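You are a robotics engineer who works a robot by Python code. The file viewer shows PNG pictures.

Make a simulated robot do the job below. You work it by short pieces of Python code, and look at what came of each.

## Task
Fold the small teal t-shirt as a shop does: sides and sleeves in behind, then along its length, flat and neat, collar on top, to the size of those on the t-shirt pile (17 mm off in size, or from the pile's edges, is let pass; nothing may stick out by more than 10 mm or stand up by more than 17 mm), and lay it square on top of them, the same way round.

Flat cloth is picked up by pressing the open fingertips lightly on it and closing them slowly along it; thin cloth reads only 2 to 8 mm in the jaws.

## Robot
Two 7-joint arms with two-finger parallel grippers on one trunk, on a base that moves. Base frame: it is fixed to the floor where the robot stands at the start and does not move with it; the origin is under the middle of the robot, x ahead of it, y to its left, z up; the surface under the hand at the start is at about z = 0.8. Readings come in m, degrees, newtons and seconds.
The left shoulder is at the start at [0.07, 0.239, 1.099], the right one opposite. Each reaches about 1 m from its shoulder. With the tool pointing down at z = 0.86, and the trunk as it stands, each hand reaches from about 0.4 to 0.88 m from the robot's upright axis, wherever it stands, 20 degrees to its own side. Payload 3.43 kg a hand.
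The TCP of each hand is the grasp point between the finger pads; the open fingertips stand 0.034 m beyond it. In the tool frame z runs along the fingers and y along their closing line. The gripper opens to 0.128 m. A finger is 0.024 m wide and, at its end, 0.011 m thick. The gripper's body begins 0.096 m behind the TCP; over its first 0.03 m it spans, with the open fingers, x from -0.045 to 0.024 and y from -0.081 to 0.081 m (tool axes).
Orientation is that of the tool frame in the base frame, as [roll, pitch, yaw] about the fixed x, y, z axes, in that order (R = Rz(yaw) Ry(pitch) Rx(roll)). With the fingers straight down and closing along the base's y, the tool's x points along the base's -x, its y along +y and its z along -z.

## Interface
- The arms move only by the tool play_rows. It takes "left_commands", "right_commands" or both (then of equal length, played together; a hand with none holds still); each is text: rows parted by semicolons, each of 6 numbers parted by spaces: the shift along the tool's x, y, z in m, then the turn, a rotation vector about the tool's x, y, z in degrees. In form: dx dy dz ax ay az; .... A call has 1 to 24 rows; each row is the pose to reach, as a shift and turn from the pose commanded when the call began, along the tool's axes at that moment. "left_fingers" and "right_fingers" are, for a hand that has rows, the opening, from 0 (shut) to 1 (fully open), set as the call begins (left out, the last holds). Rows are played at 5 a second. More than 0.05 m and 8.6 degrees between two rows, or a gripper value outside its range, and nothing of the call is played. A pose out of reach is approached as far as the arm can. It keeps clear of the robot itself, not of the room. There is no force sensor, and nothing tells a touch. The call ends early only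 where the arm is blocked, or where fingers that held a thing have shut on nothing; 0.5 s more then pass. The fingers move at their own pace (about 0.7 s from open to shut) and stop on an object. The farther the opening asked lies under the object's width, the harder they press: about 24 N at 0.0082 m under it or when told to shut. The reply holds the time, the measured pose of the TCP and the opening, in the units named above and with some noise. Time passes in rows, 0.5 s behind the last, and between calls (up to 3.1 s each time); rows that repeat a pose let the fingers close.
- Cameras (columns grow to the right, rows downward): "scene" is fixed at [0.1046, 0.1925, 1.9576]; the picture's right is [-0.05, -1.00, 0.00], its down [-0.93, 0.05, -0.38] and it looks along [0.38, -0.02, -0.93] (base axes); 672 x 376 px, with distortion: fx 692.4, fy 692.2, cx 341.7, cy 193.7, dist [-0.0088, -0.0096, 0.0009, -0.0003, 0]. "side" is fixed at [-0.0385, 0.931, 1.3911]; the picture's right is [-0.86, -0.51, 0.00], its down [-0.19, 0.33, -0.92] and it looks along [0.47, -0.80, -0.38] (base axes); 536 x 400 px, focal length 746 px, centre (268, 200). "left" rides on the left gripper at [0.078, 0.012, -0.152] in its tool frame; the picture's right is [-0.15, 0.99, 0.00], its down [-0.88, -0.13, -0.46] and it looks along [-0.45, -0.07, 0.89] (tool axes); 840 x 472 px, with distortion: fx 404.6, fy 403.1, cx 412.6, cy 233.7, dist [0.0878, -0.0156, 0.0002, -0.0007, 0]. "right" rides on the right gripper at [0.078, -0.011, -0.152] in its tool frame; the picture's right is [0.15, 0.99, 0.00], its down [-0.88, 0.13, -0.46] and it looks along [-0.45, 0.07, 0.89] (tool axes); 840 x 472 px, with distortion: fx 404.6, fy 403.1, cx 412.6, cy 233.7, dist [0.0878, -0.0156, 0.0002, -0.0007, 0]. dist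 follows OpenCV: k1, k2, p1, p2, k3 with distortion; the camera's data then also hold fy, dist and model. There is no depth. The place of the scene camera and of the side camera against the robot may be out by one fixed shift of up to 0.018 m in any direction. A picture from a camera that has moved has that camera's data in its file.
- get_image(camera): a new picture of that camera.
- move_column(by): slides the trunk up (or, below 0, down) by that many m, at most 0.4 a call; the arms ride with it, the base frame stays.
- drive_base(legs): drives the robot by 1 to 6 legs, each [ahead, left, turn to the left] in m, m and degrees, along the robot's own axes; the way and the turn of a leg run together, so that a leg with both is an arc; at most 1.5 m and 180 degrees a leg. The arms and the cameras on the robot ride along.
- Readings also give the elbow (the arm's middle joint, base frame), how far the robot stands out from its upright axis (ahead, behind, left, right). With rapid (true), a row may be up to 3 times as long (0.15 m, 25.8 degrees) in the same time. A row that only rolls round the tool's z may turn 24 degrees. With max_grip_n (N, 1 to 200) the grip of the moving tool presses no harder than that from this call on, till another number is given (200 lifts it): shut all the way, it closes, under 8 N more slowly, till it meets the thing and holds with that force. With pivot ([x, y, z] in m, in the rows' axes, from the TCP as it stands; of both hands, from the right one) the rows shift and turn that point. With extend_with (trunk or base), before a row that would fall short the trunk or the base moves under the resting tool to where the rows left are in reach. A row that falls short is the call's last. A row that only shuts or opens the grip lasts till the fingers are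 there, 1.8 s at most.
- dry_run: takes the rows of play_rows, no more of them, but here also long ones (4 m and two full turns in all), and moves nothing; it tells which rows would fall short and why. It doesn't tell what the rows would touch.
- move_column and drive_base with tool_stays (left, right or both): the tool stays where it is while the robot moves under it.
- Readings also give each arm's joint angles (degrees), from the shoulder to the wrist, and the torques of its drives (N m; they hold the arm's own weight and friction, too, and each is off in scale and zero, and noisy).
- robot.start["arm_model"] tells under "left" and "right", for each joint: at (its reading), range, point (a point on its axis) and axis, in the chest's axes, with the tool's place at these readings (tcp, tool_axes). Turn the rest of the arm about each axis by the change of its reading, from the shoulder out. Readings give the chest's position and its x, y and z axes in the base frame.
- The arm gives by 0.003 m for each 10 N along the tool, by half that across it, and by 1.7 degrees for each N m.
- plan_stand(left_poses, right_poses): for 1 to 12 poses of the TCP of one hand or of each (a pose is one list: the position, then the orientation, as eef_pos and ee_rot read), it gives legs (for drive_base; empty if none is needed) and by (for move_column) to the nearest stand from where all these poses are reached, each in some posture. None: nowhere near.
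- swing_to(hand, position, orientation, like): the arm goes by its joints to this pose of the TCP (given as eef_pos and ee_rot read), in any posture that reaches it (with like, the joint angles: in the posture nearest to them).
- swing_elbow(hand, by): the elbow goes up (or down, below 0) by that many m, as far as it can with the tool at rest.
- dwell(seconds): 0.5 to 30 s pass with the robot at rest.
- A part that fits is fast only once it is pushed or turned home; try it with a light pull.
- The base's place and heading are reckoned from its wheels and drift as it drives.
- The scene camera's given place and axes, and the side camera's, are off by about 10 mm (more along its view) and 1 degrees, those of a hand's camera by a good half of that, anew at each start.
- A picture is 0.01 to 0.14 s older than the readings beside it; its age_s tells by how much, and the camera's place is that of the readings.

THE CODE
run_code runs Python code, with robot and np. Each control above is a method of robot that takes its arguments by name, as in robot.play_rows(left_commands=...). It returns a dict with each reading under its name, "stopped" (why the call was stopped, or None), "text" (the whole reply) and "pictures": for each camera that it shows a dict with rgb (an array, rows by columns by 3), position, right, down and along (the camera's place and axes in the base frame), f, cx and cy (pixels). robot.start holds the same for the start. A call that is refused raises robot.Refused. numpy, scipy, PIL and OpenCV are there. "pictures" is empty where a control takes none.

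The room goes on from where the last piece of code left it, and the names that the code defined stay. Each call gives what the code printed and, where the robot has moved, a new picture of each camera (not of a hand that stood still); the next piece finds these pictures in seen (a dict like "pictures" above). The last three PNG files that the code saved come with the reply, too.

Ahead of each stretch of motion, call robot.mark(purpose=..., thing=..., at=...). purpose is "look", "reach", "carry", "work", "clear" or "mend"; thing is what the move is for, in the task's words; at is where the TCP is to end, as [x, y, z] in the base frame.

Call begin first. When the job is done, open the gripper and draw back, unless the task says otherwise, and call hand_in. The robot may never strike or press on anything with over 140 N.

Request:
begin()

```text
The code runs in /workdir/runs/start0.
clock: 0.0
left_eef_pos: [0.6085, 0.3996, 1.0413]
left_ee_rot: [180.0, 0.0, -179.9]
left_finger_gap: 0.1279
left_joint angles: [119.9, 54.0, -107.0, 91.4, 107.2, -97.0, 35.9]
left_joint torques: [21.23, -9.57, 9.67, -2.0, 0.03, 0.06, -0.3]
left_elbow: [0.315, 0.568, 1.229]
right_eef_pos: [0.6237, -0.0702, 1.0721]
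right_ee_rot: [-180.0, -0.1, 179.9]
right_finger_gap: 0.1279
right_joint angles: [111.9, 20.7, -91.2, 85.0, -70.2, 98.1, -114.4]
right_joint torques: [26.31, -1.4, 8.24, -0.7, -0.12, -0.1, -0.07]
right_elbow: [0.453, -0.361, 1.252]
trunk travel left (down, up): [-0.579, 0.361]
robot x, y, heading: [-0.0002, -0.0016, -0.1]
stands out: [0.68, 0.3, 0.65, 0.43]
chest position: [0.0048, 0.0013, 1.0986]
chest axes: [[1.0, 0.0, -0.0044], [0.0, 1.0, -0.0012], [0.0044, 0.0012, 1.0]]
at 0 s; pictures: scene, right, left, side
```

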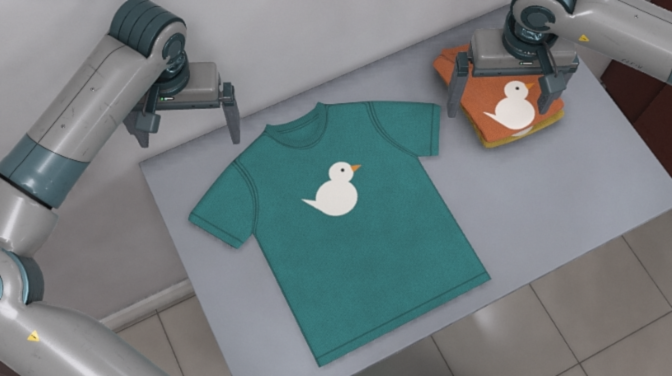

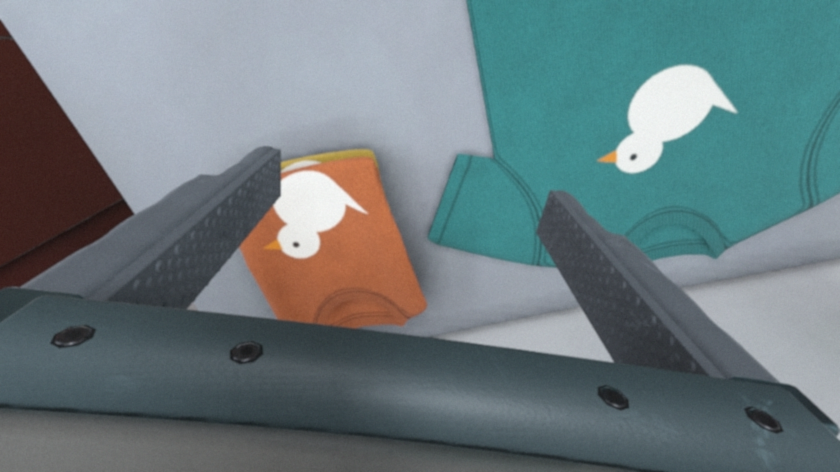

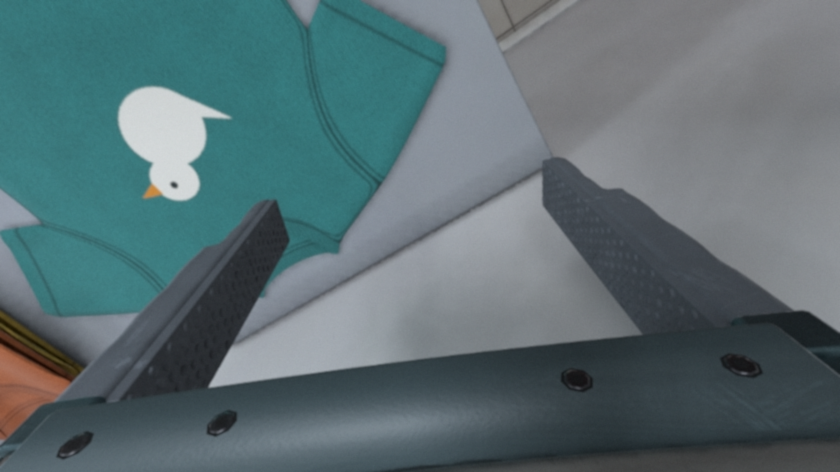

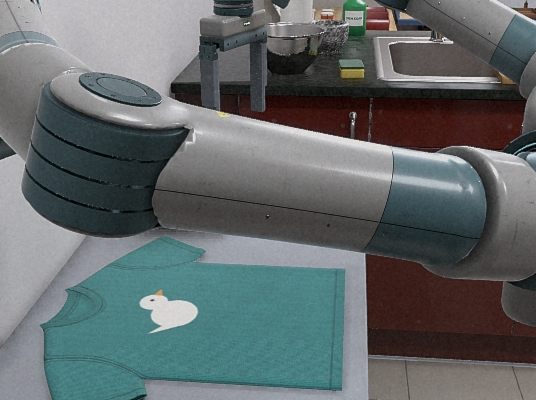

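```python
import numpy as np, cv2, json
from PIL import Image
s=robot.start
for k,v in s.items():
    if k=='pictures':
        for c,p in v.items():
            print(c,{kk:(vv if kk!='rgb' else vv.shape) for kk,vv in p.items()})
    else: print(k,v)
for c in ['scene','right','left']:
    im=Image.fromarray(s['pictures'][c]['rgb']); im=im.resize((im.width*2,im.height*2),Image.LANCZOS); im.save(f'{c}0.png')
```

```text
stopped None
text clock: 0.0
left_eef_pos: [0.6085, 0.3996, 1.0413]
left_ee_rot: [180.0, 0.0, -179.9]
left_finger_gap: 0.1279
left_joint angles: [119.9, 54.0, -107.0, 91.4, 107.2, -97.0, 35.9]
left_joint torques: [21.23, -9.57, 9.67, -2.0, 0.03, 0.06, -0.3]
left_elbow: [0.315, 0.568, 1.229]
right_eef_pos: [0.6237, -0.0702, 1.0721]
right_ee_rot: [-180.0, -0.1, 179.9]
right_finger_gap: 0.1279
right_joint angles: [111.9, 20.7, -91.2, 85.0, -70.2, 98.1, -114.4]
right_joint torques: [26.31, -1.4, 8.24, -0.7, -0.12, -0.1, -0.07]
right_elbow: [0.453, -0.361, 1.252]
trunk travel left (down, up): [-0.579, 0.361]
robot x, y, heading: [-0.0002, -0.0016, -0.1]
stands out: [0.68, 0.3, 0.65, 0.43]
chest position: [0.0048, 0.0013, 1.0986]
chest axes: [[1.0, 0.0, -0.0044], [0.0, 1.0, -0.0012], [0.0044, 0.0012, 1.0]]
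clock 0.0
left_eef_pos [0.6085, 0.3996, 1.0413]
left_ee_rot [180.0, 0.0, -179.9]
left_finger_gap 0.1279
left_joint angles [119.9, 54.0, -107.0, 91.4, 107.2, -97.0, 35.9]
left_joint torques [21.23, -9.57, 9.67, -2.0, 0.03, 0.06, -0.3]
left_elbow [0.315, 0.568, 1.229]
right_eef_pos [0.6237, -0.0702, 1.0721]
right_ee_rot [-180.0, -0.1, 179.9]
right_finger_gap 0.1279
right_joint angles [111.9, 20.7, -91.2, 85.0, -70.2, 98.1, -114.4]
right_joint torques [26.31, -1.4, 8.24, -0.7, -0.12, -0.1, -0.07]
right_elbow [0.453, -0.361, 1.252]
trunk travel left (down, up) [-0.579, 0.361]
robot x, y, heading [-0.0002, -0.0016, -0.1]
stands out [0.68, 0.3, 0.65, 0.43]
chest position [0.0048, 0.0013, 1.0986]
chest axes [[1.0, 0.0, -0.0044], [0.0, 1.0, -0.0012], [0.0044, 0.0012, 1.0]]
scene {'position': array([0.1046, 0.1925, 1.9576]), 'right': array([-0.0518, -0.9987,  0.    ]), 'down': array([-0.9255,  0.048 , -0.3758]), 'along': array([ 0.3753, -0.0195, -0.9267]), 'f': 692.4, 'cx': 341.7, 'cy': 193.7, 'fy': 692.2, 'dist': array([-0.0088, -0.0096,  0.0009, -0.0003,  0.    ]), 'model': 'radial', 'age_s': 0.039, 'rgb': (376, 672, 3)}
right {'position': array([ 0.5459, -0.0814,  1.2239]), 'right': array([-0.144 ,  0.9896, -0.0011]), 'down': array([0.8819, 0.1288, 0.4535]), 'along': array([ 0.4489,  0.0643, -0.8913]), 'f': 404.6, 'cx': 412.6, 'cy': 233.7, 'fy': 403.1, 'dist': array([ 0.0878, -0.0156,  0.0002, -0.0007,  0.    ]), 'model': 'radial', 'age_s': 0.046, 'rgb': (472, 840, 3)}
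left {'position': array([0.5303, 0.4102, 1.1931]), 'right': array([ 0.1459,  0.9893, -0.0015]), 'down': array([ 0.8808, -0.1292,  0.4555]), 'along': array([ 0.4504, -0.0678, -0.8903]), 'f': 404.6, 'cx': 412.6, 'cy': 233.7, 'fy': 403.1, 'dist': array([ 0.0878, -0.0156,  0.0002, -0.0007,  0.    ]), 'model': 'radial', 'age_s': 0.044, 'rgb': (472, 840, 3)}
side {'position': array([-0.0385,  0.931 ,  1.3911]), 'right': array([-0.8628, -0.5055,  0.    ]), 'down': array([-0.1943,  0.3317, -0.9232]), 'along': array([ 0.4666, -0.7966, -0.3844]), 'f': 746.4, 'cx': 268.0, 'cy': 200.0, 'age_s': 0.041, 'rgb': (400, 536, 3)}
arm_model {'left': {'at': [119.88, 54.01, -106.96, 91.35, 107.15, -97.02, 35.88], 'range': [[-66.0, 170.0], [-23.0, 147.0], [-147.0, 147.0], [2.0, 144.0], [-164.0, 164.0], [-115.0, 115.0], [-172.0, 172.0]], 'point': [[0.0652, 0.162, 0.0008], [0.0652, 0.2381, 0.0009], [0.1305, 0.3421, 0.039], [0.3095, 0.5663, 0.1321], [0.4133, 0.5296, 0.1558], [0.5972, 0.3966, 0.1852], [0.5978, 0.3967, 0.1302]], 'axis': [[0.0, -1.0, -0.0012], [-0.502, -0.001, 0.8649], [-0.5082, -0.8088, -0.2959], [0.2761, 0.1725, -0.9455], [-0.8036, 0.5811, -0.1286], [-0.5853, -0.8108, -0.0069], [-0.0092, -0.0019, 1.0]], 'slides': [False, False, False, False, False, False, False], 'tcp': [0.5994, 0.3971, -0.0508], 'tool_axes': [[-1.0, -0.001, -0.0092], [-0.001, 1.0, 0.0018], [0.0092, 0.0019, -1.0]]}, 'right': {'at': [111.92, 20.74, -91.25, 84.98, -70.17, 98.06, -114.45], 'range': [[-66.0, 170.0], [-23.0, 147.0], [-147.0, 147.0], [2.0, 144.0], [-164.0, 164.0], [-115.0, 115.0], [-172.0, 172.0]], 'point': [[0.0652, -0.1646, 0.0005], [0.0652, -0.2407, 0.0004], [0.1765, -0.2863, 0.0457], [0.4472, -0.3621, 0.1551], [0.5186, -0.2793, 0.1819], [0.6126, -0.0733, 0.215], [0.613, -0.0732, 0.1601]], 'axis': [[0.0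, -1.0, -0.0012], [0.3774, 0.0011, -0.926], [0.8661, -0.3545, 0.3525], [-0.3702, 0.0193, 0.9288], [0.4106, 0.9002, 0.1449], [-0.9095, 0.4157, -0.0059], [0.0073, 0.002, -1.0]], 'slides': [False, False, False, False, False, False, False], 'tcp': [0.6143, -0.0728, -0.0209], 'tool_axes': [[-1.0, 0.0021, -0.0073], [0.0021, 1.0, 0.002], [0.0073, 0.002, -1.0]]}}
at 0 s; pictures: scene0.png, right0.png, left0.png
```

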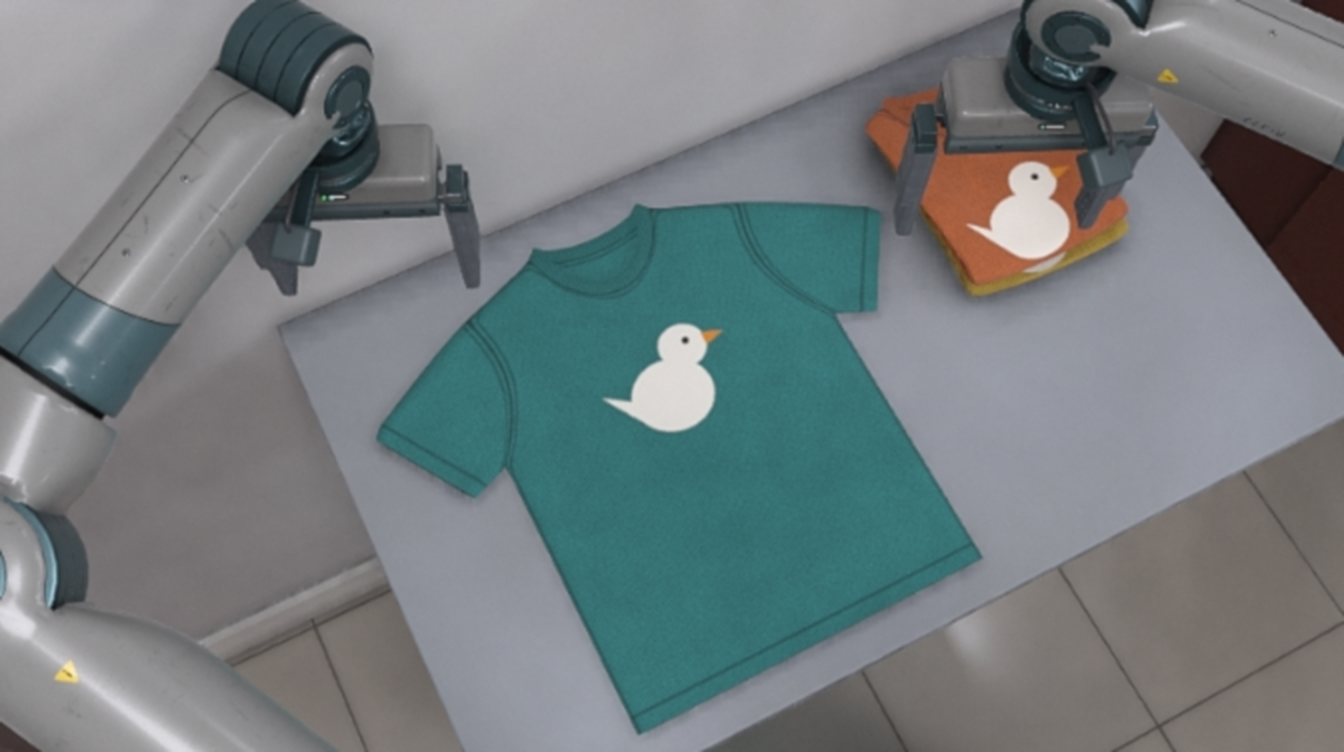

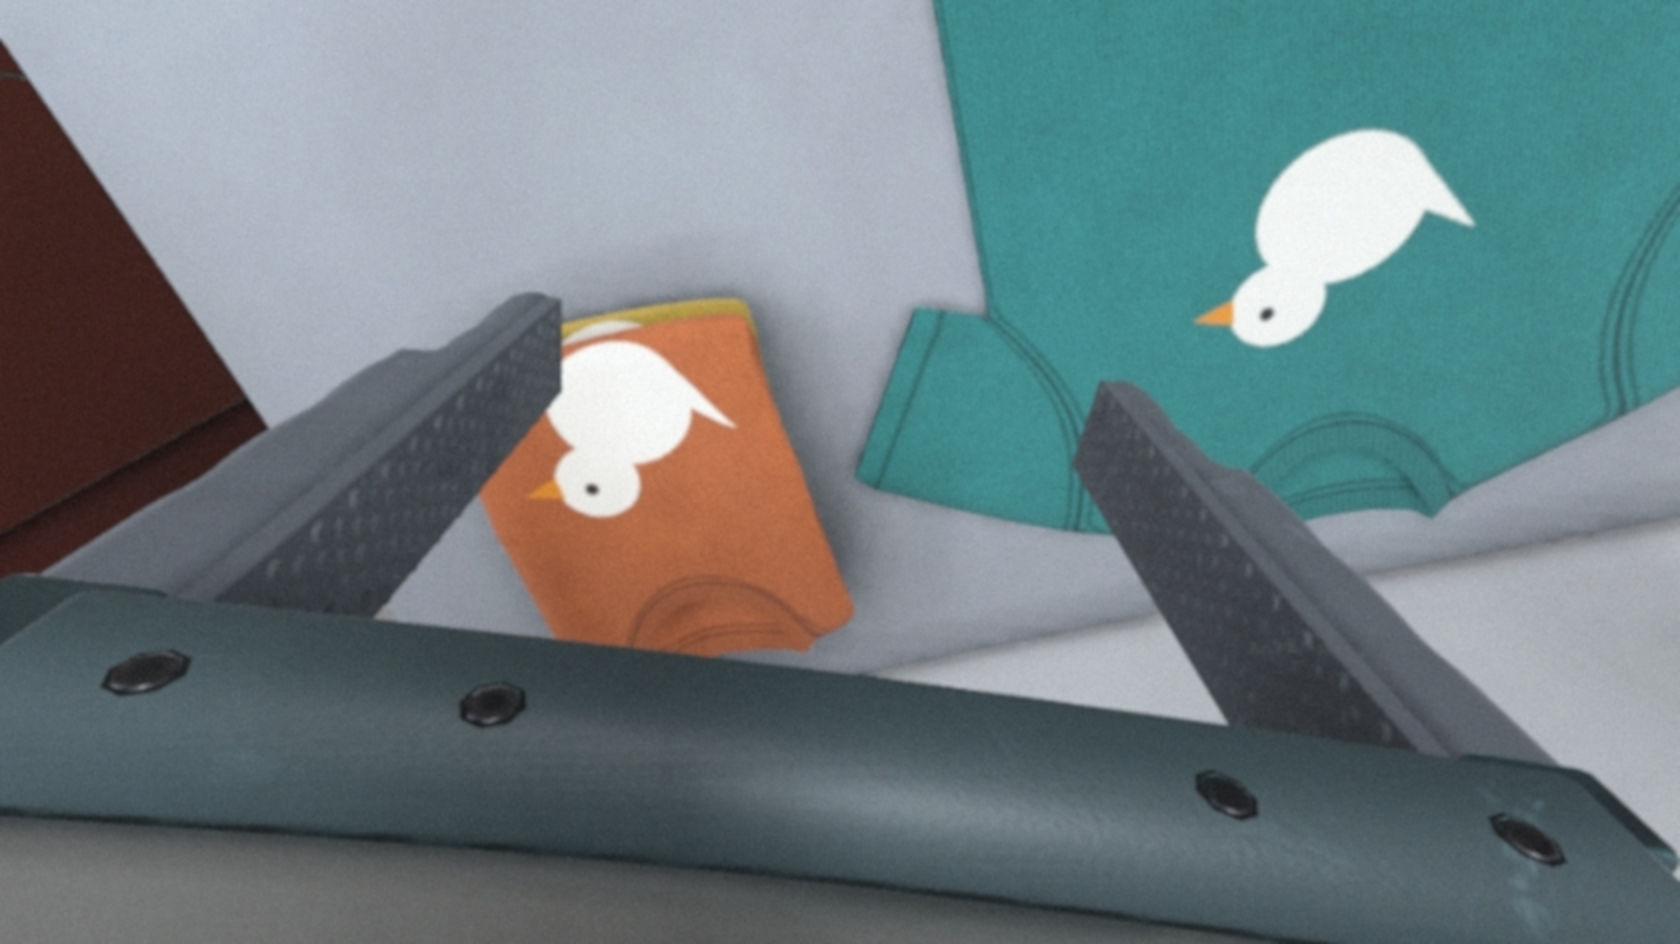

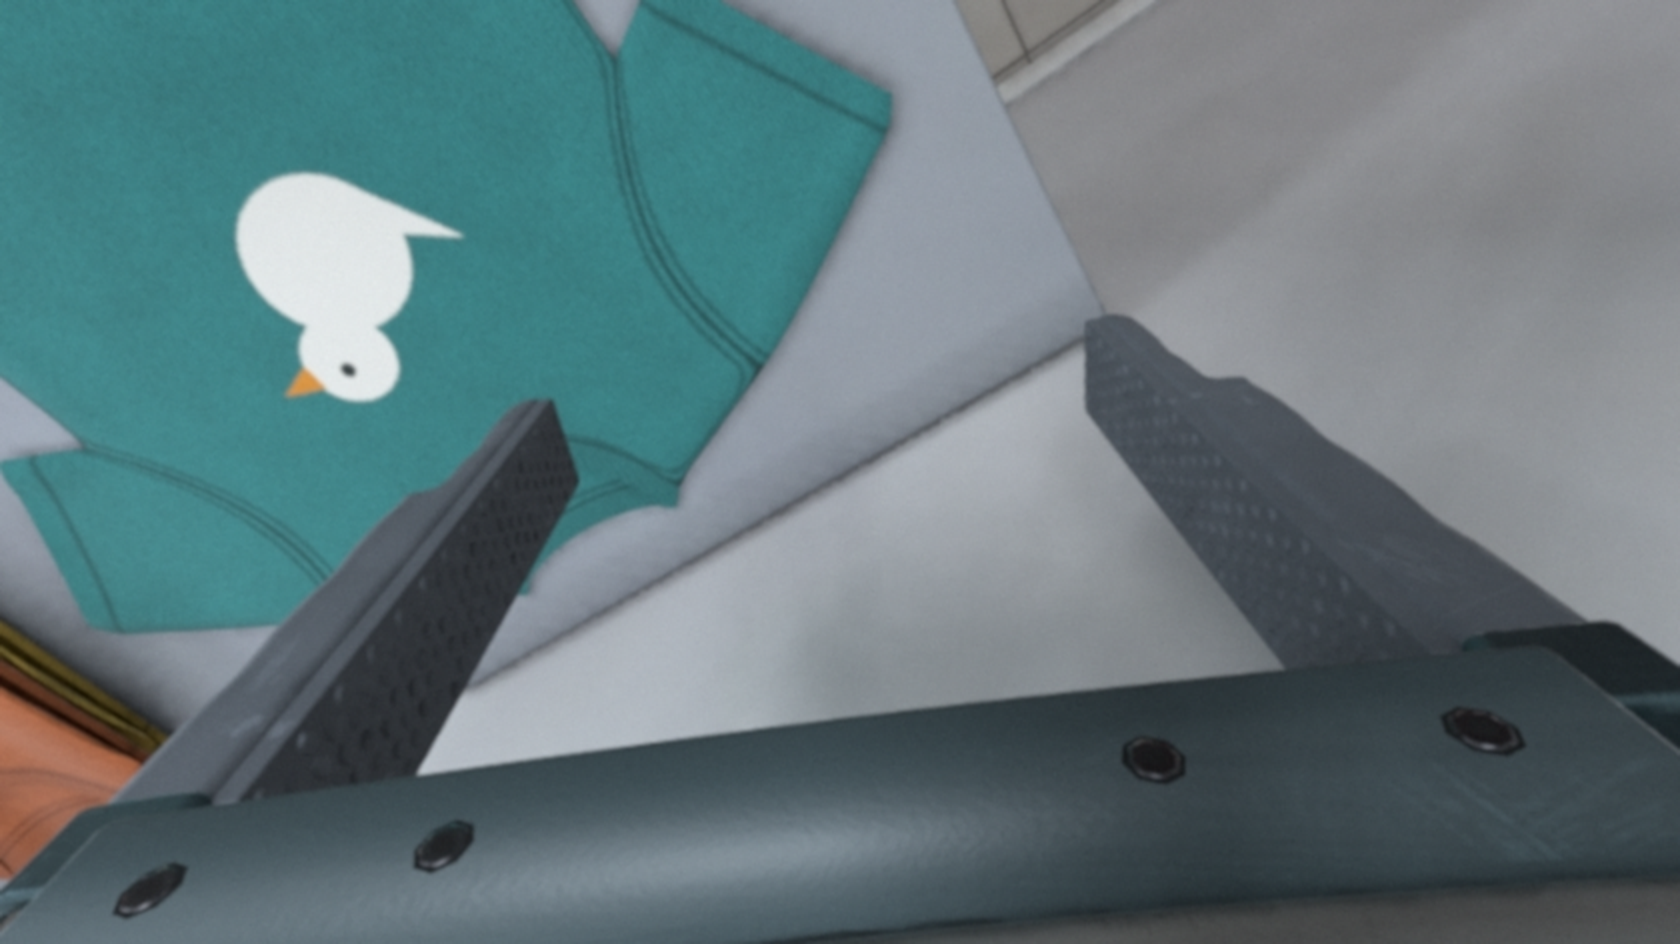

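```python
from scipy.spatial.transform import Rotation as Rot
from scipy.optimize import least_squares
def K(p): return np.array([[p['f'],0,p['cx']],[0,p.get('fy',p['f']),p['cy']],[0,0,1.]])
def D(p): return np.array(p.get('dist',np.zeros(5)),float)
def CR(p): return np.array([p['right'],p['down'],p['along']],float)
def ray(p,uv):
    n=cv2.undistortPoints(np.array([[uv]],float),K(p),D(p))[0,0]
    d=CR(p).T@np.array([n[0],n[1],1.]); return np.array(p['position'],float),d/np.linalg.norm(d)
def onz(p,uv,z):
    o,d=ray(p,uv); return o+d*(z-o[2])/d[2]
def proj(p,X):
    X=np.atleast_2d(X); c=(X-np.array(p['position']))@CR(p).T
    uv,_=cv2.projectPoints(c.reshape(-1,1,3),np.zeros(3),np.zeros(3),K(p),D(p)); return uv[:,0]
def tri(obs):
    A=np.zeros((3,3));b=np.zeros(3);rs=[]
    for p,uv in obs:
        o,d=ray(p,uv);M=np.eye(3)-np.outer(d,d);A+=M;b+=M@o;rs.append((o,M))
    X=np.linalg.solve(A,b); return X,[round(float(np.linalg.norm(M@(X-o))),4) for o,M in rs]
np.set_printoptions(precision=4,suppress=True,linewidth=160)
P0=s['pictures']
h=lambda u,v:((u+.5)/2-.5,(v+.5)/2-.5)
L={'eye':dict(scene=h(685,340),right=h(1267,314),left=h(348,370),side=(155,299)),
'beak':dict(scene=h(723,330),right=h(1194,322),left=h(286,397),side=(162,289)),
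'tail':dict(scene=h(603,398),right=h(1475,226),left=h(464,236),side=(148,333)),
'armpitR':dict(scene=h(836,313),right=h(988,316),left=h(80,445),side=(198,261)),
'sleeveRlow':dict(scene=h(877,310),right=h(916,308),left=h(0,463),side=(206,250)),
'sleeveRtop':dict(scene=h(880,208),right=h(856,478),left=h(92,628)),
'neckL':dict(scene=h(533,249),right=h(1434,517),left=h(678,506),side=(41,324)),
'neckR':dict(scene=h(638,204),left=h(527,594),side=(66,289)),
'armpitL':dict(scene=h(509,467),left=h(616,60),side=(143,379)),
'sleeveLtop':dict(scene=h(376,438),left=h(892,95)),
'sleeveLlow':dict(scene=h(476,498)),
'hemL':dict(scene=h(639,734),side=(342,391)),
'hemR':dict(scene=h(982,558),side=(345,269)),
'p_eye':dict(scene=h(1034,177),right=h(592,489)),
'p_beak':dict(scene=h(1068,166),right=h(527,497)),
'p_tail':dict(scene=h(966,224),right=h(736,428)),
'p_cornerBL':dict(scene=h(972,283),right=h(748,317)),
'p_cornerTL':dict(scene=h(866,124),right=h(853,614)),
}
for k,v in L.items():
    if len(v)>1: print(k,*tri([(P0[c],uv) for c,uv in v.items()]))
    print('     ',{c:onz(P0[c],uv,0.8)[:2].round(3).tolist() for c,uv in v.items()})
for n,uv in dict(tabFL=h(279,325),a=h(466,750),b=h(705,750),c=h(1343,420),d=h(1343,368),e=h(1160,116),f=h(1020,8)).items(): print(n,onz(P0['scene'],uv,0.8))
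```

```text
eye [0.6274 0.1588 0.8078] [0.0111, 0.0071, 0.0099, 0.0101]
      {'scene': [0.621, 0.165], 'right': [0.636, 0.165], 'left': [0.64, 0.152], 'side': [0.628, 0.143]}
beak [0.6372 0.1247 0.8067] [0.0114, 0.0063, 0.0099, 0.0076]
      {'scene': [0.629, 0.129], 'right': [0.645, 0.129], 'left': [0.65, 0.116], 'side': [0.638, 0.112]}
tail [0.575  0.2364 0.8063] [0.0105, 0.0066, 0.0082, 0.0071]
      {'scene': [0.567, 0.241], 'right': [0.582, 0.244], 'left': [0.584, 0.231], 'side': [0.576, 0.224]}
armpitR [0.6471 0.0187 0.8075] [0.0107, 0.0074, 0.0109, 0.0113]
      {'scene': [0.641, 0.024], 'right': [0.657, 0.022], 'left': [0.661, 0.007], 'side': [0.645, 0.003]}
sleeveRlow [ 0.6498 -0.0182  0.8105] [0.0127, 0.005, 0.0113, 0.0061]
      {'scene': [0.642, -0.014], 'right': [0.658, -0.017], 'left': [0.665, -0.036], 'side': [0.657, -0.039]}
sleeveRtop [ 0.7549 -0.0306  0.8103] [0.0111, 0.004, 0.0078]
      {'scene': [0.749, -0.028], 'right': [0.763, -0.032], 'left': [0.77, -0.049]}
neckL [0.728  0.2966 0.807 ] [0.0106, 0.0082, 0.0083, 0.0096]
      {'scene': [0.722, 0.303], 'right': [0.74, 0.304], 'left': [0.741, 0.295], 'side': [0.727, 0.285]}
neckR [0.7669 0.2008 0.8087] [0.0062, 0.0116, 0.0063]
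      {'scene': [0.765, 0.202], 'left': [0.786, 0.195], 'side': [0.771, 0.19]}
armpitL [0.5131 0.3212 0.8007] [0.0084, 0.0098, 0.0059]
      {'scene': [0.506, 0.326], 'left': [0.523, 0.321], 'side': [0.512, 0.314]}
sleeveLtop [0.5509 0.443  0.7774] [0.0066, 0.0066]
      {'scene': [0.54, 0.444], 'left': [0.552, 0.436]}
      {'scene': [0.479, 0.355]}
hemL [0.2691 0.2208 0.8126] [0.0012, 0.0012]
      {'scene': [0.27, 0.221], 'side': [0.277, 0.205]}
hemR [ 0.4016 -0.0759  0.813 ] [0.0024, 0.0024]
      {'scene': [0.403, -0.08], 'side': [0.414, -0.098]}
p_eye [ 0.8032 -0.1922  0.7671] [0.008, 0.008]
      {'scene': [0.775, -0.18], 'right': [0.793, -0.186]}
p_beak [ 0.6462 -0.1337  1.0481] [0.0077, 0.0077]
      {'scene': [0.785, -0.215], 'right': [0.804, -0.223]}
p_tail [ 0.7369 -0.1076  0.7948] [0.0065, 0.0065]
      {'scene': [0.727, -0.108], 'right': [0.741, -0.105]}
p_cornerBL [ 0.6793 -0.1088  0.777 ] [0.004, 0.004]
      {'scene': [0.665, -0.105], 'right': [0.675, -0.105]}
p_cornerTL [ 0.8319 -0.0213  0.8292] [0.0068, 0.0068]
      {'scene': [0.843, -0.024], 'right': [0.862, -0.018]}
tabFL [0.6552 0.5368 0.8   ]
a [0.2643 0.3622 0.8   ]
b [0.2542 0.1674 0.8   ]
c [ 0.5121 -0.4202  0.8   ]
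d [ 0.5621 -0.432   0.8   ]
e [ 0.8374 -0.314   0.8   ]
f [ 0.9725 -0.195   0.8   ]
at 0 s; pictures: none, as the robot has not moved
```

```python
def grab(c,n=4):
    ims=[]
    for i in range(n):
        r=robot.get_image(camera=c); p=r['pictures'][c]; ims.append(p['rgb'].astype(np.float32))
    p=dict(p); p['rgb']=np.clip(np.mean(ims,0),0,255).astype(np.uint8); return p,r
A0={}
for c in ['scene','side','left','right']:
    A0[c],r=grab(c,5)
print(r['text'])
def crop(p,box,sc,name,grid=None):
    im=Image.fromarray(p['rgb']).crop(box); im=im.resize((im.width*sc,im.height*sc),Image.BICUBIC)
    a=np.array(im)
    if grid:
        for x in range((box[0]//grid+1)*grid,box[2],grid):
            X=int((x-box[0]+.5)*sc); cv2.line(a,(X,0),(X,8),(255,255,0),1); cv2.putText(a,str(x),(X-12,20),0,0.4,(255,255,0),1)
        for y in range((box[1]//grid+1)*grid,box[3],grid):
            Y=int((y-box[1]+.5)*sc); cv2.line(a,(0,Y),(8,Y),(255,255,0),1); cv2.putText(a,str(y),(10,Y+4),0,0.4,(255,255,0),1)
    Image.fromarray(a).save(name)
crop(A0['scene'],(410,10,600,170),6,'a.png',20)
crop(A0['right'],(220,120,470,350),5,'b.png',20)
crop(A0['left'],(0,200,200,460),4,'c.png',20)
```

```text
taken
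at 0 s; pictures: a.png, b.png, c.png
```

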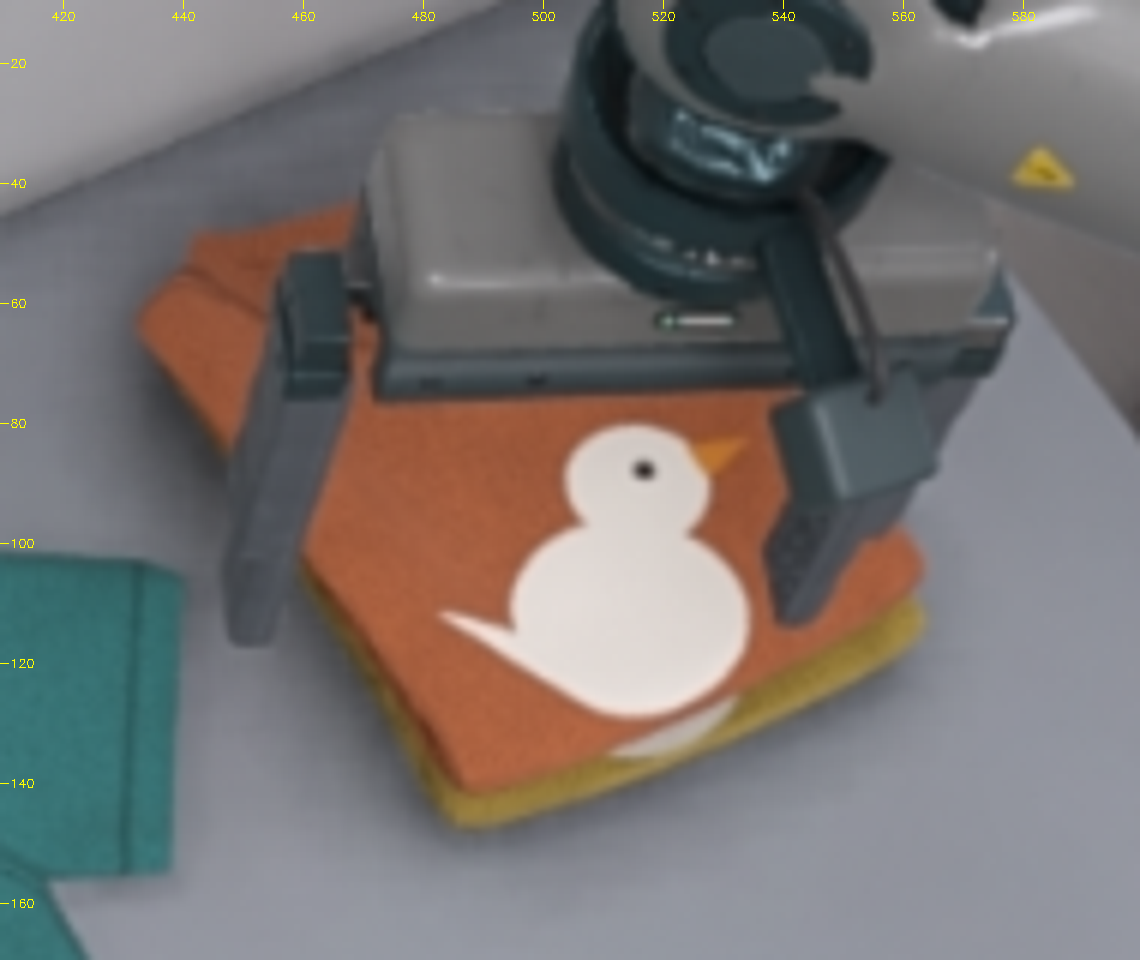

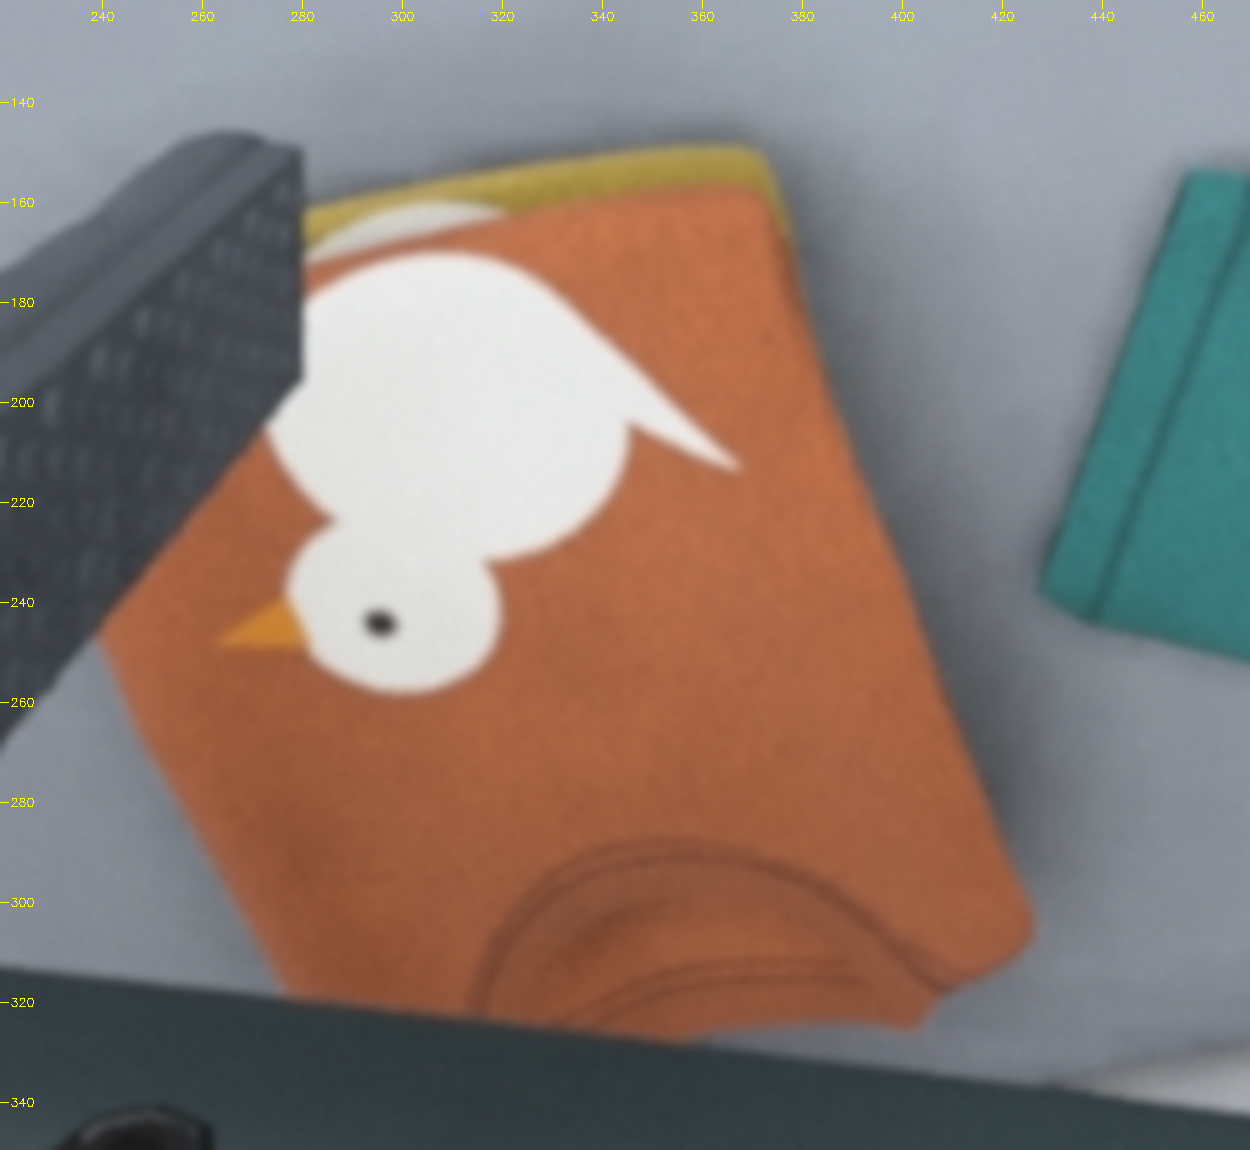

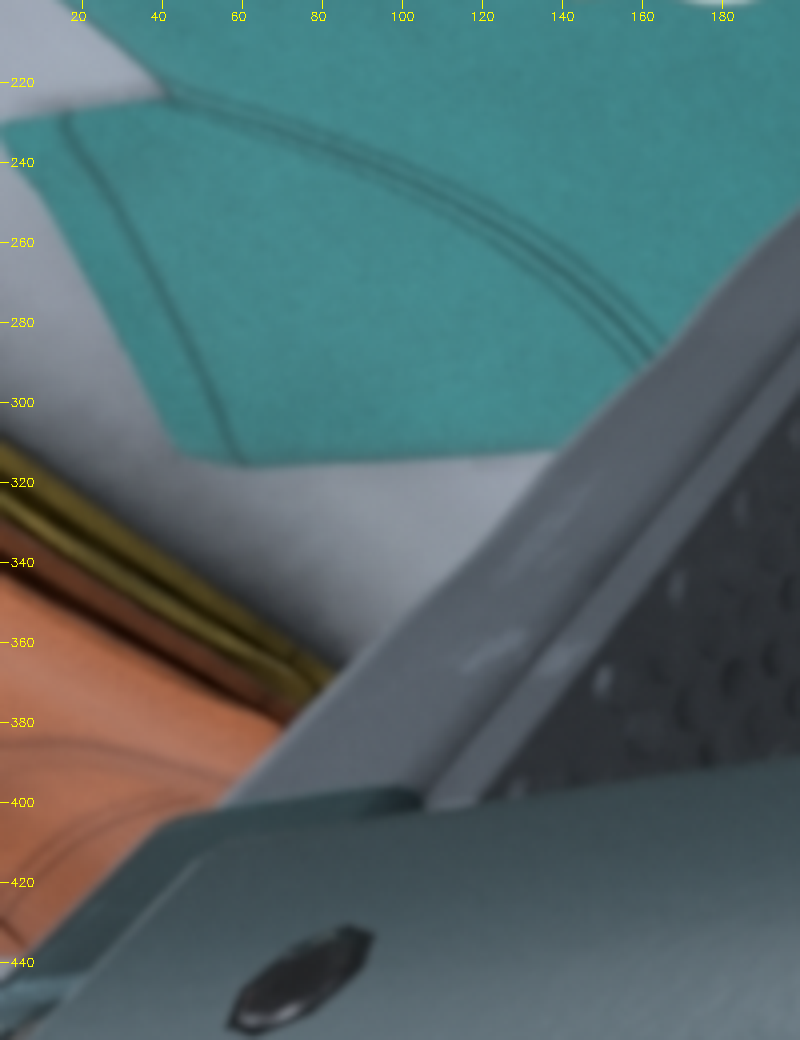

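```python
TH=np.radians(24.0)
EU=np.array([np.cos(TH),np.sin(TH),0]);EV=np.array([-np.sin(TH),np.cos(TH),0]);EZ=np.array([0,0,1.])
RT=np.array([EU,EV,EZ]).T
def W(u,v,z): return u*EU+v*EV+z*EZ
def T(X): return np.asarray(X)@RT
def rect(p,z,ur=(0.25,0.88),vr=(0.28,-0.68),res=0.001):
    us=np.arange(ur[1],ur[0],-res); vs=np.arange(vr[0],vr[1],-res)
    U,V=np.meshgrid(us,vs,indexing='ij')
    X=U[...,None]*EU+V[...,None]*EV+z*EZ
    c=(X-np.array(p['position']))@CR(p).T
    x=c[...,0]/c[...,2];y=c[...,1]/c[...,2];k=D(p);r2=x*x+y*y
    f=1+k[0]*r2+k[1]*r2*r2
    xd=x*f+2*k[2]*x*y+k[3]*(r2+2*x*x);yd=y*f+k[2]*(r2+2*y*y)+2*k[3]*x*y
    Km=K(p);mx=Km[0,0]*xd+Km[0,2];my=Km[1,1]*yd+Km[1,2]
    bad=(c[...,2]<0.01)|(r2>2.2);mx[bad]=-10;my[bad]=-10
    return cv2.remap(p['rgb'],mx.astype(np.float32),my.astype(np.float32),cv2.INTER_CUBIC)
def top(p,z,name=None,ur=(0.25,0.88),vr=(0.28,-0.68),res=0.001,g=0.05,lines=True):
    a=rect(p,z,ur,vr,res).copy(); o=a.copy()
    for u in np.arange(np.ceil(ur[0]/g)*g,ur[1],g):
        Y=int(round((ur[1]-u)/res)); cv2.line(o,(0,Y),(a.shape[1] if lines else 8,Y),(255,255,0),1)
    for v in np.arange(np.ceil(vr[1]/g)*g,vr[0],g):
        X=int(round((vr[0]-v)/res)); cv2.line(o,(X,0),(X,a.shape[0] if lines else 8),(255,255,0),1)
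    a=cv2.addWeighted(a,0.75,o,0.25,0)
    for u in np.arange(np.ceil(ur[0]/g)*g,ur[1],g):
        cv2.putText(a,f'{u:.2f}',(2,int(round((ur[1]-u)/res))+4),0,0.4,(255,255,0),1)
    for v in np.arange(np.ceil(vr[1]/g)*g,vr[0],g):
        cv2.putText(a,f'{v:.2f}',(int(round((vr[0]-v)/res))-16,12),0,0.4,(255,255,0),1)
    if name: Image.fromarray(a).save(name)
    return a
ims=[top(A0[c],0.805) for c in ['scene','side','left','right']]
Image.fromarray(np.vstack([np.hstack(ims[:2]),np.hstack(ims[2:])])).save('a.png')
crop(A0['scene'],(100,40,280,170),7,'b.png',10)
crop(A0['side'],(160,0,320,130),7,'c.png',10)
```

```text
at 0 s; pictures: a.png, b.png, c.png
```

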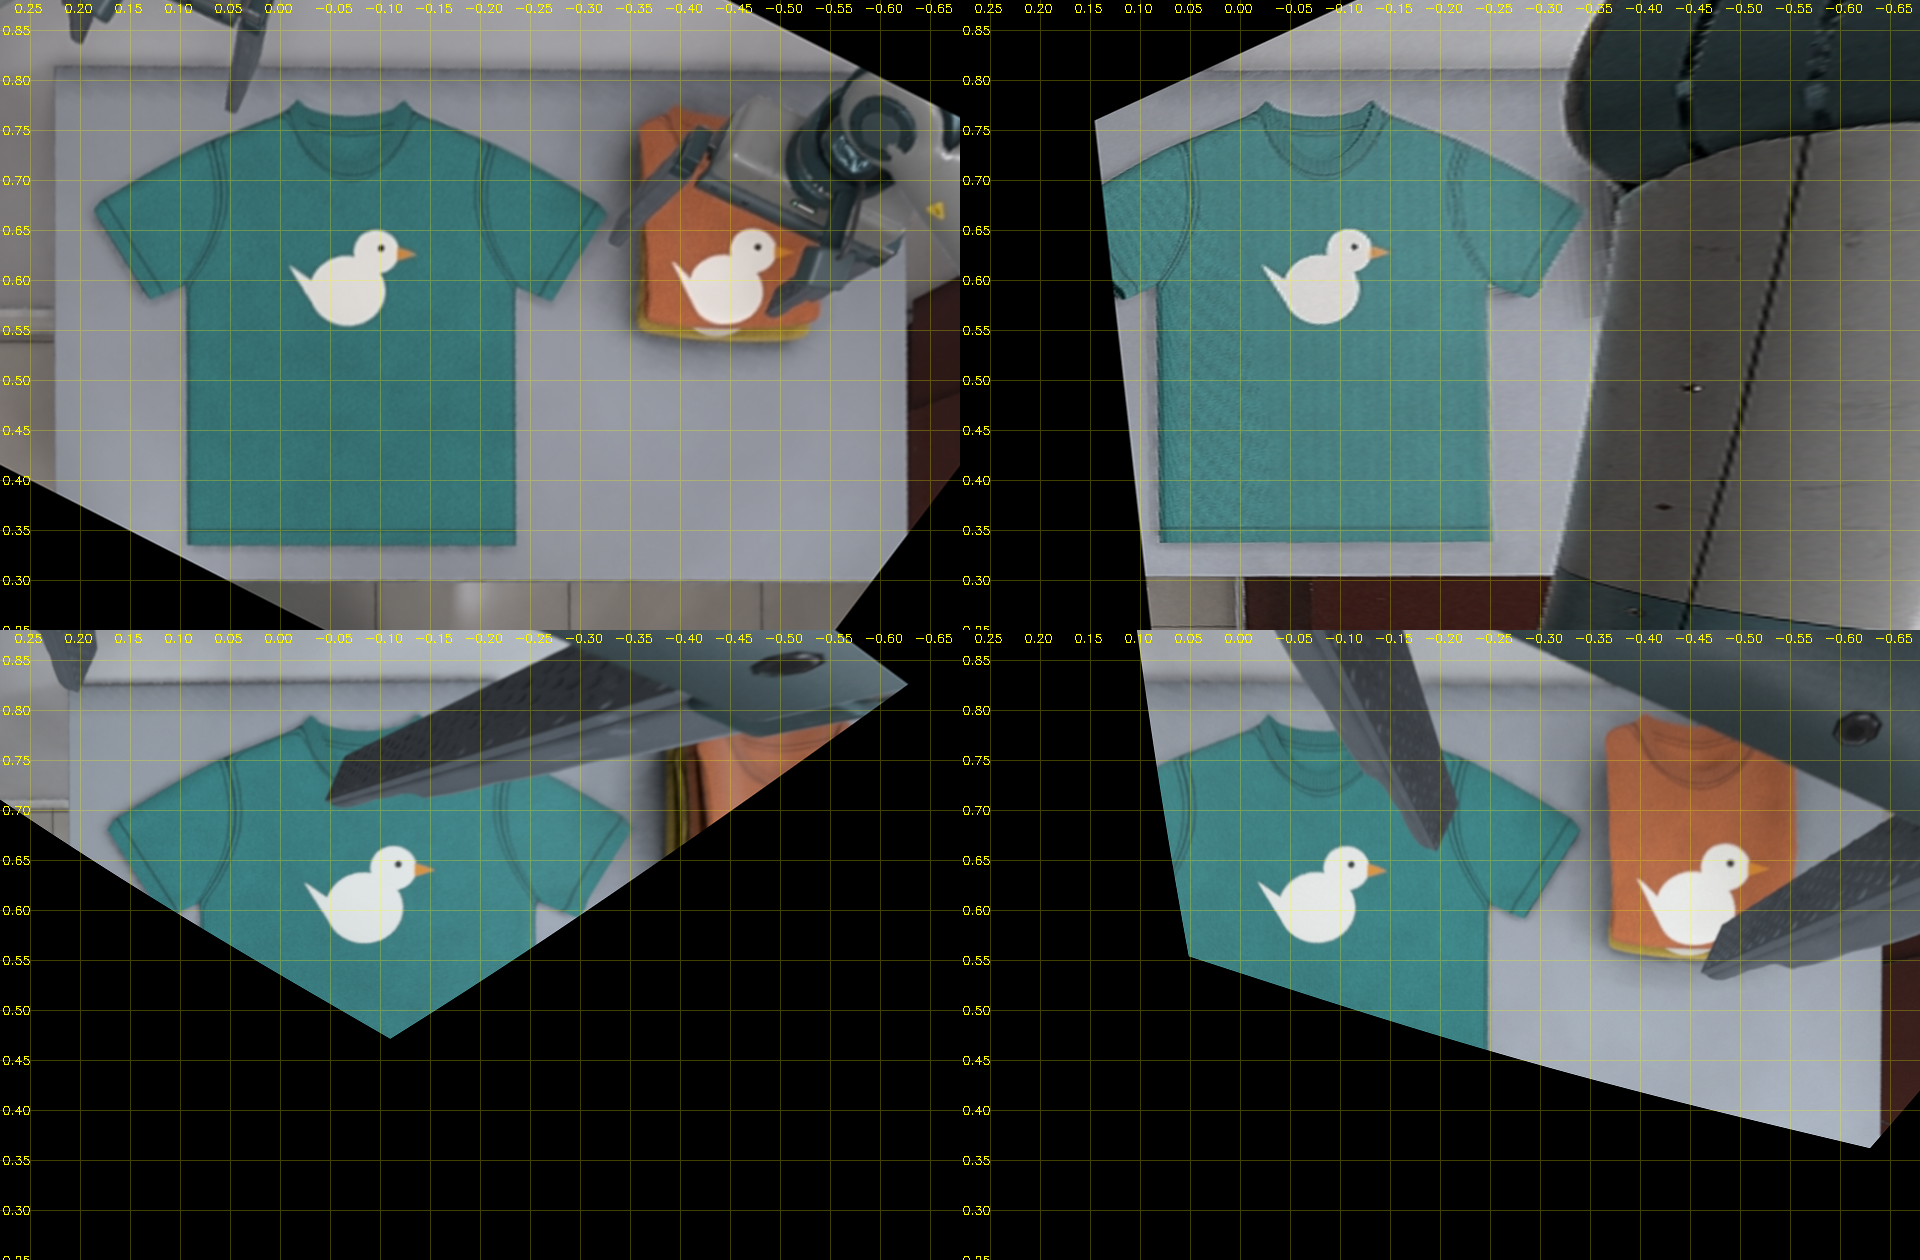

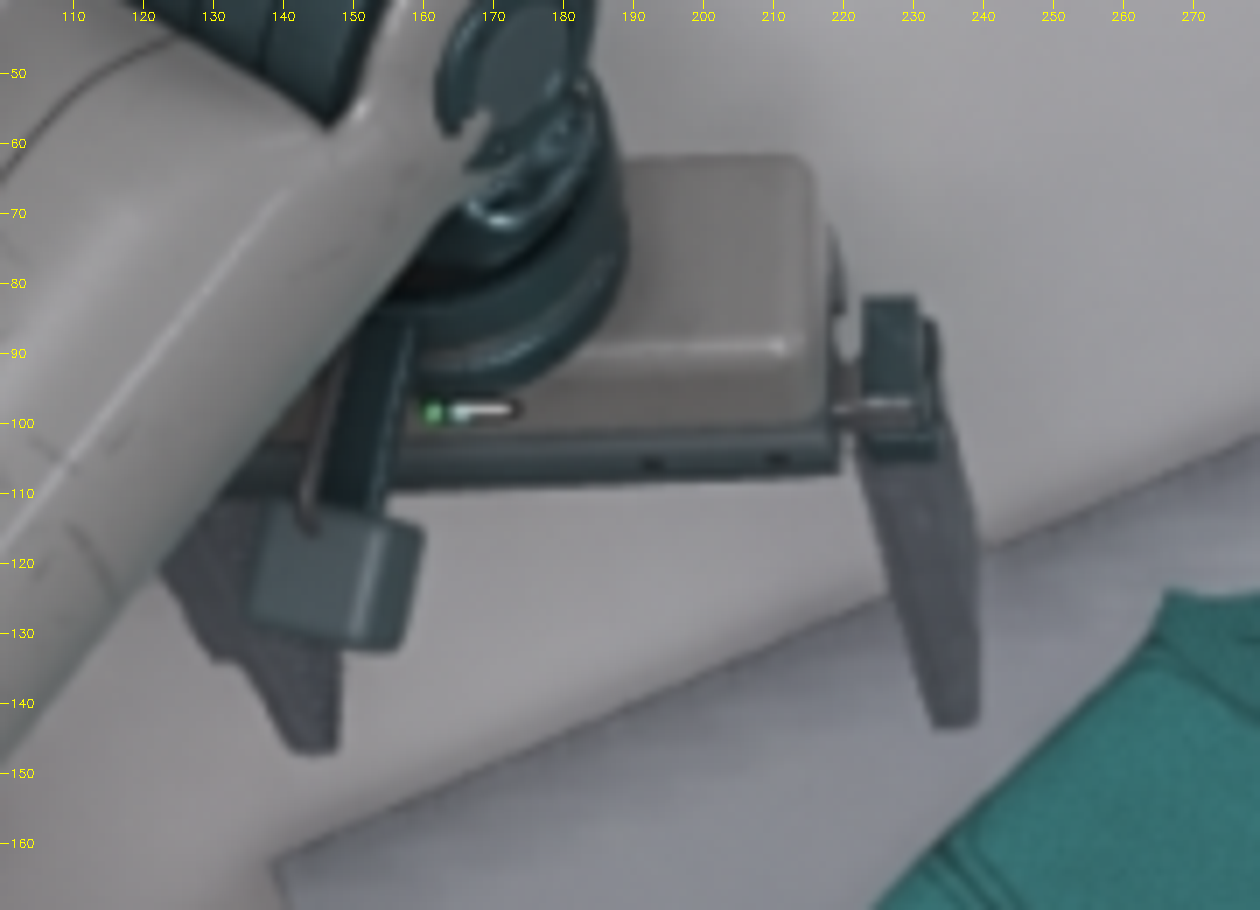

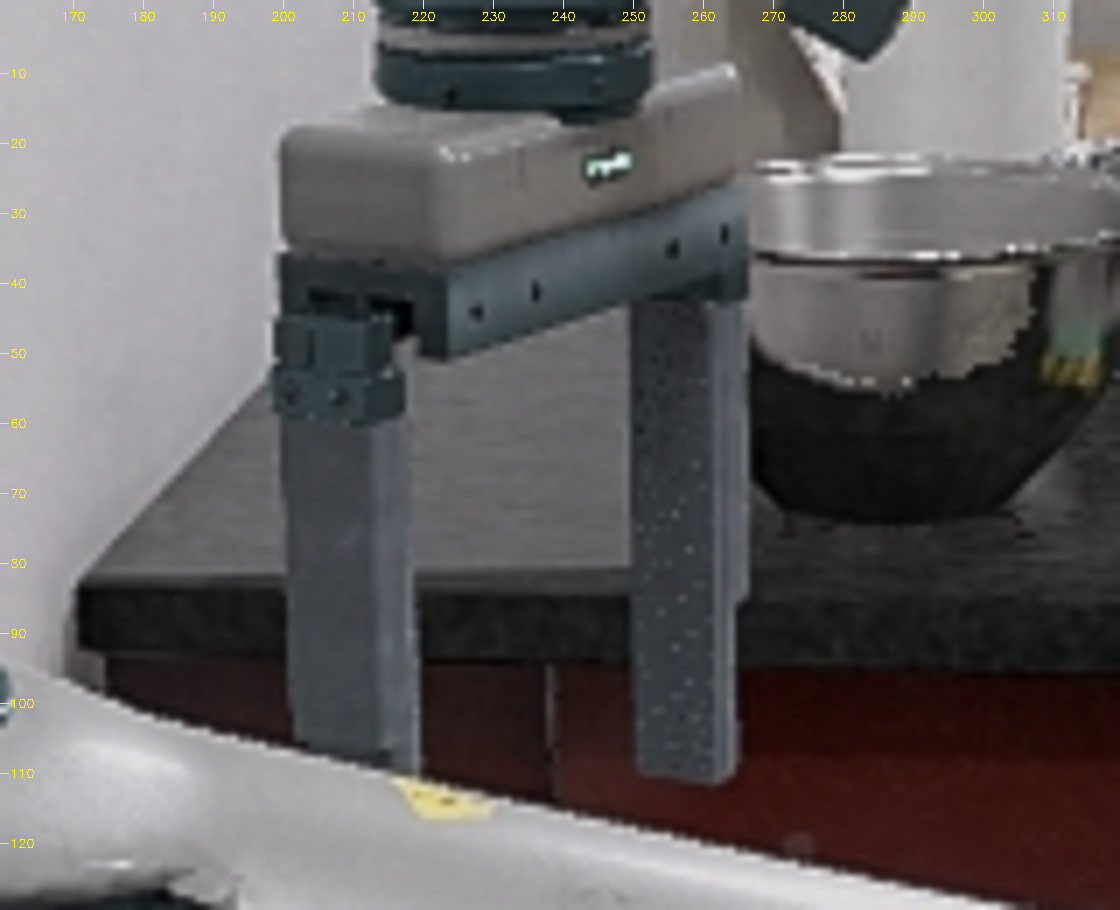

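```python
def toolpose(r,hand):
    return np.array(r[f'{hand}_eef_pos'],float),Rot.from_euler('xyz',r[f'{hand}_ee_rot'],degrees=True).as_matrix()
tiles=[]
for c in ['left','right']:
    t,R=toolpose(s,c); row=[]
    for sy in (-1,1):
        pts=np.array([[0.012,sy*0.064,0.034],[-0.012,sy*0.064,0.034]])
        uv=proj(P0[c],pts@R.T+t); print(c,sy,uv.round(1).tolist())
        cx,cy=uv.mean(0).astype(int)
        crop(A0[c],(cx-45,cy-45,cx+45,cy+45),8,'/tmp/t.png',10); row.append(np.array(Image.open('/tmp/t.png')))
    tiles.append(np.hstack(row))
Image.fromarray(np.vstack(tiles)).save('a.png')
for c in ['left','right']:
    t,R=toolpose(s,c); print(c,(P0[c]['position']-t)@R, CR(P0[c])@R)
```

```text
left -1 [[282.3, 200.0], [296.1, 242.5]]
left 1 [[546.5, 162.8], [546.3, 209.2]]
right -1 [[281.3, 163.1], [281.5, 209.5]]
right 1 [[545.6, 200.2], [531.8, 242.7]]
left [ 0.0782  0.0107 -0.1518] [[-0.1476  0.989   0.0015]
 [-0.8806 -0.1307 -0.4555]
 [-0.4503 -0.0686  0.8903]]
right [ 0.078  -0.0113 -0.1517] [[ 0.1457  0.9893  0.0014]
 [-0.8809  0.1303 -0.455 ]
 [-0.4503  0.0651  0.8905]]
at 0 s; pictures: t.png, a.png
```

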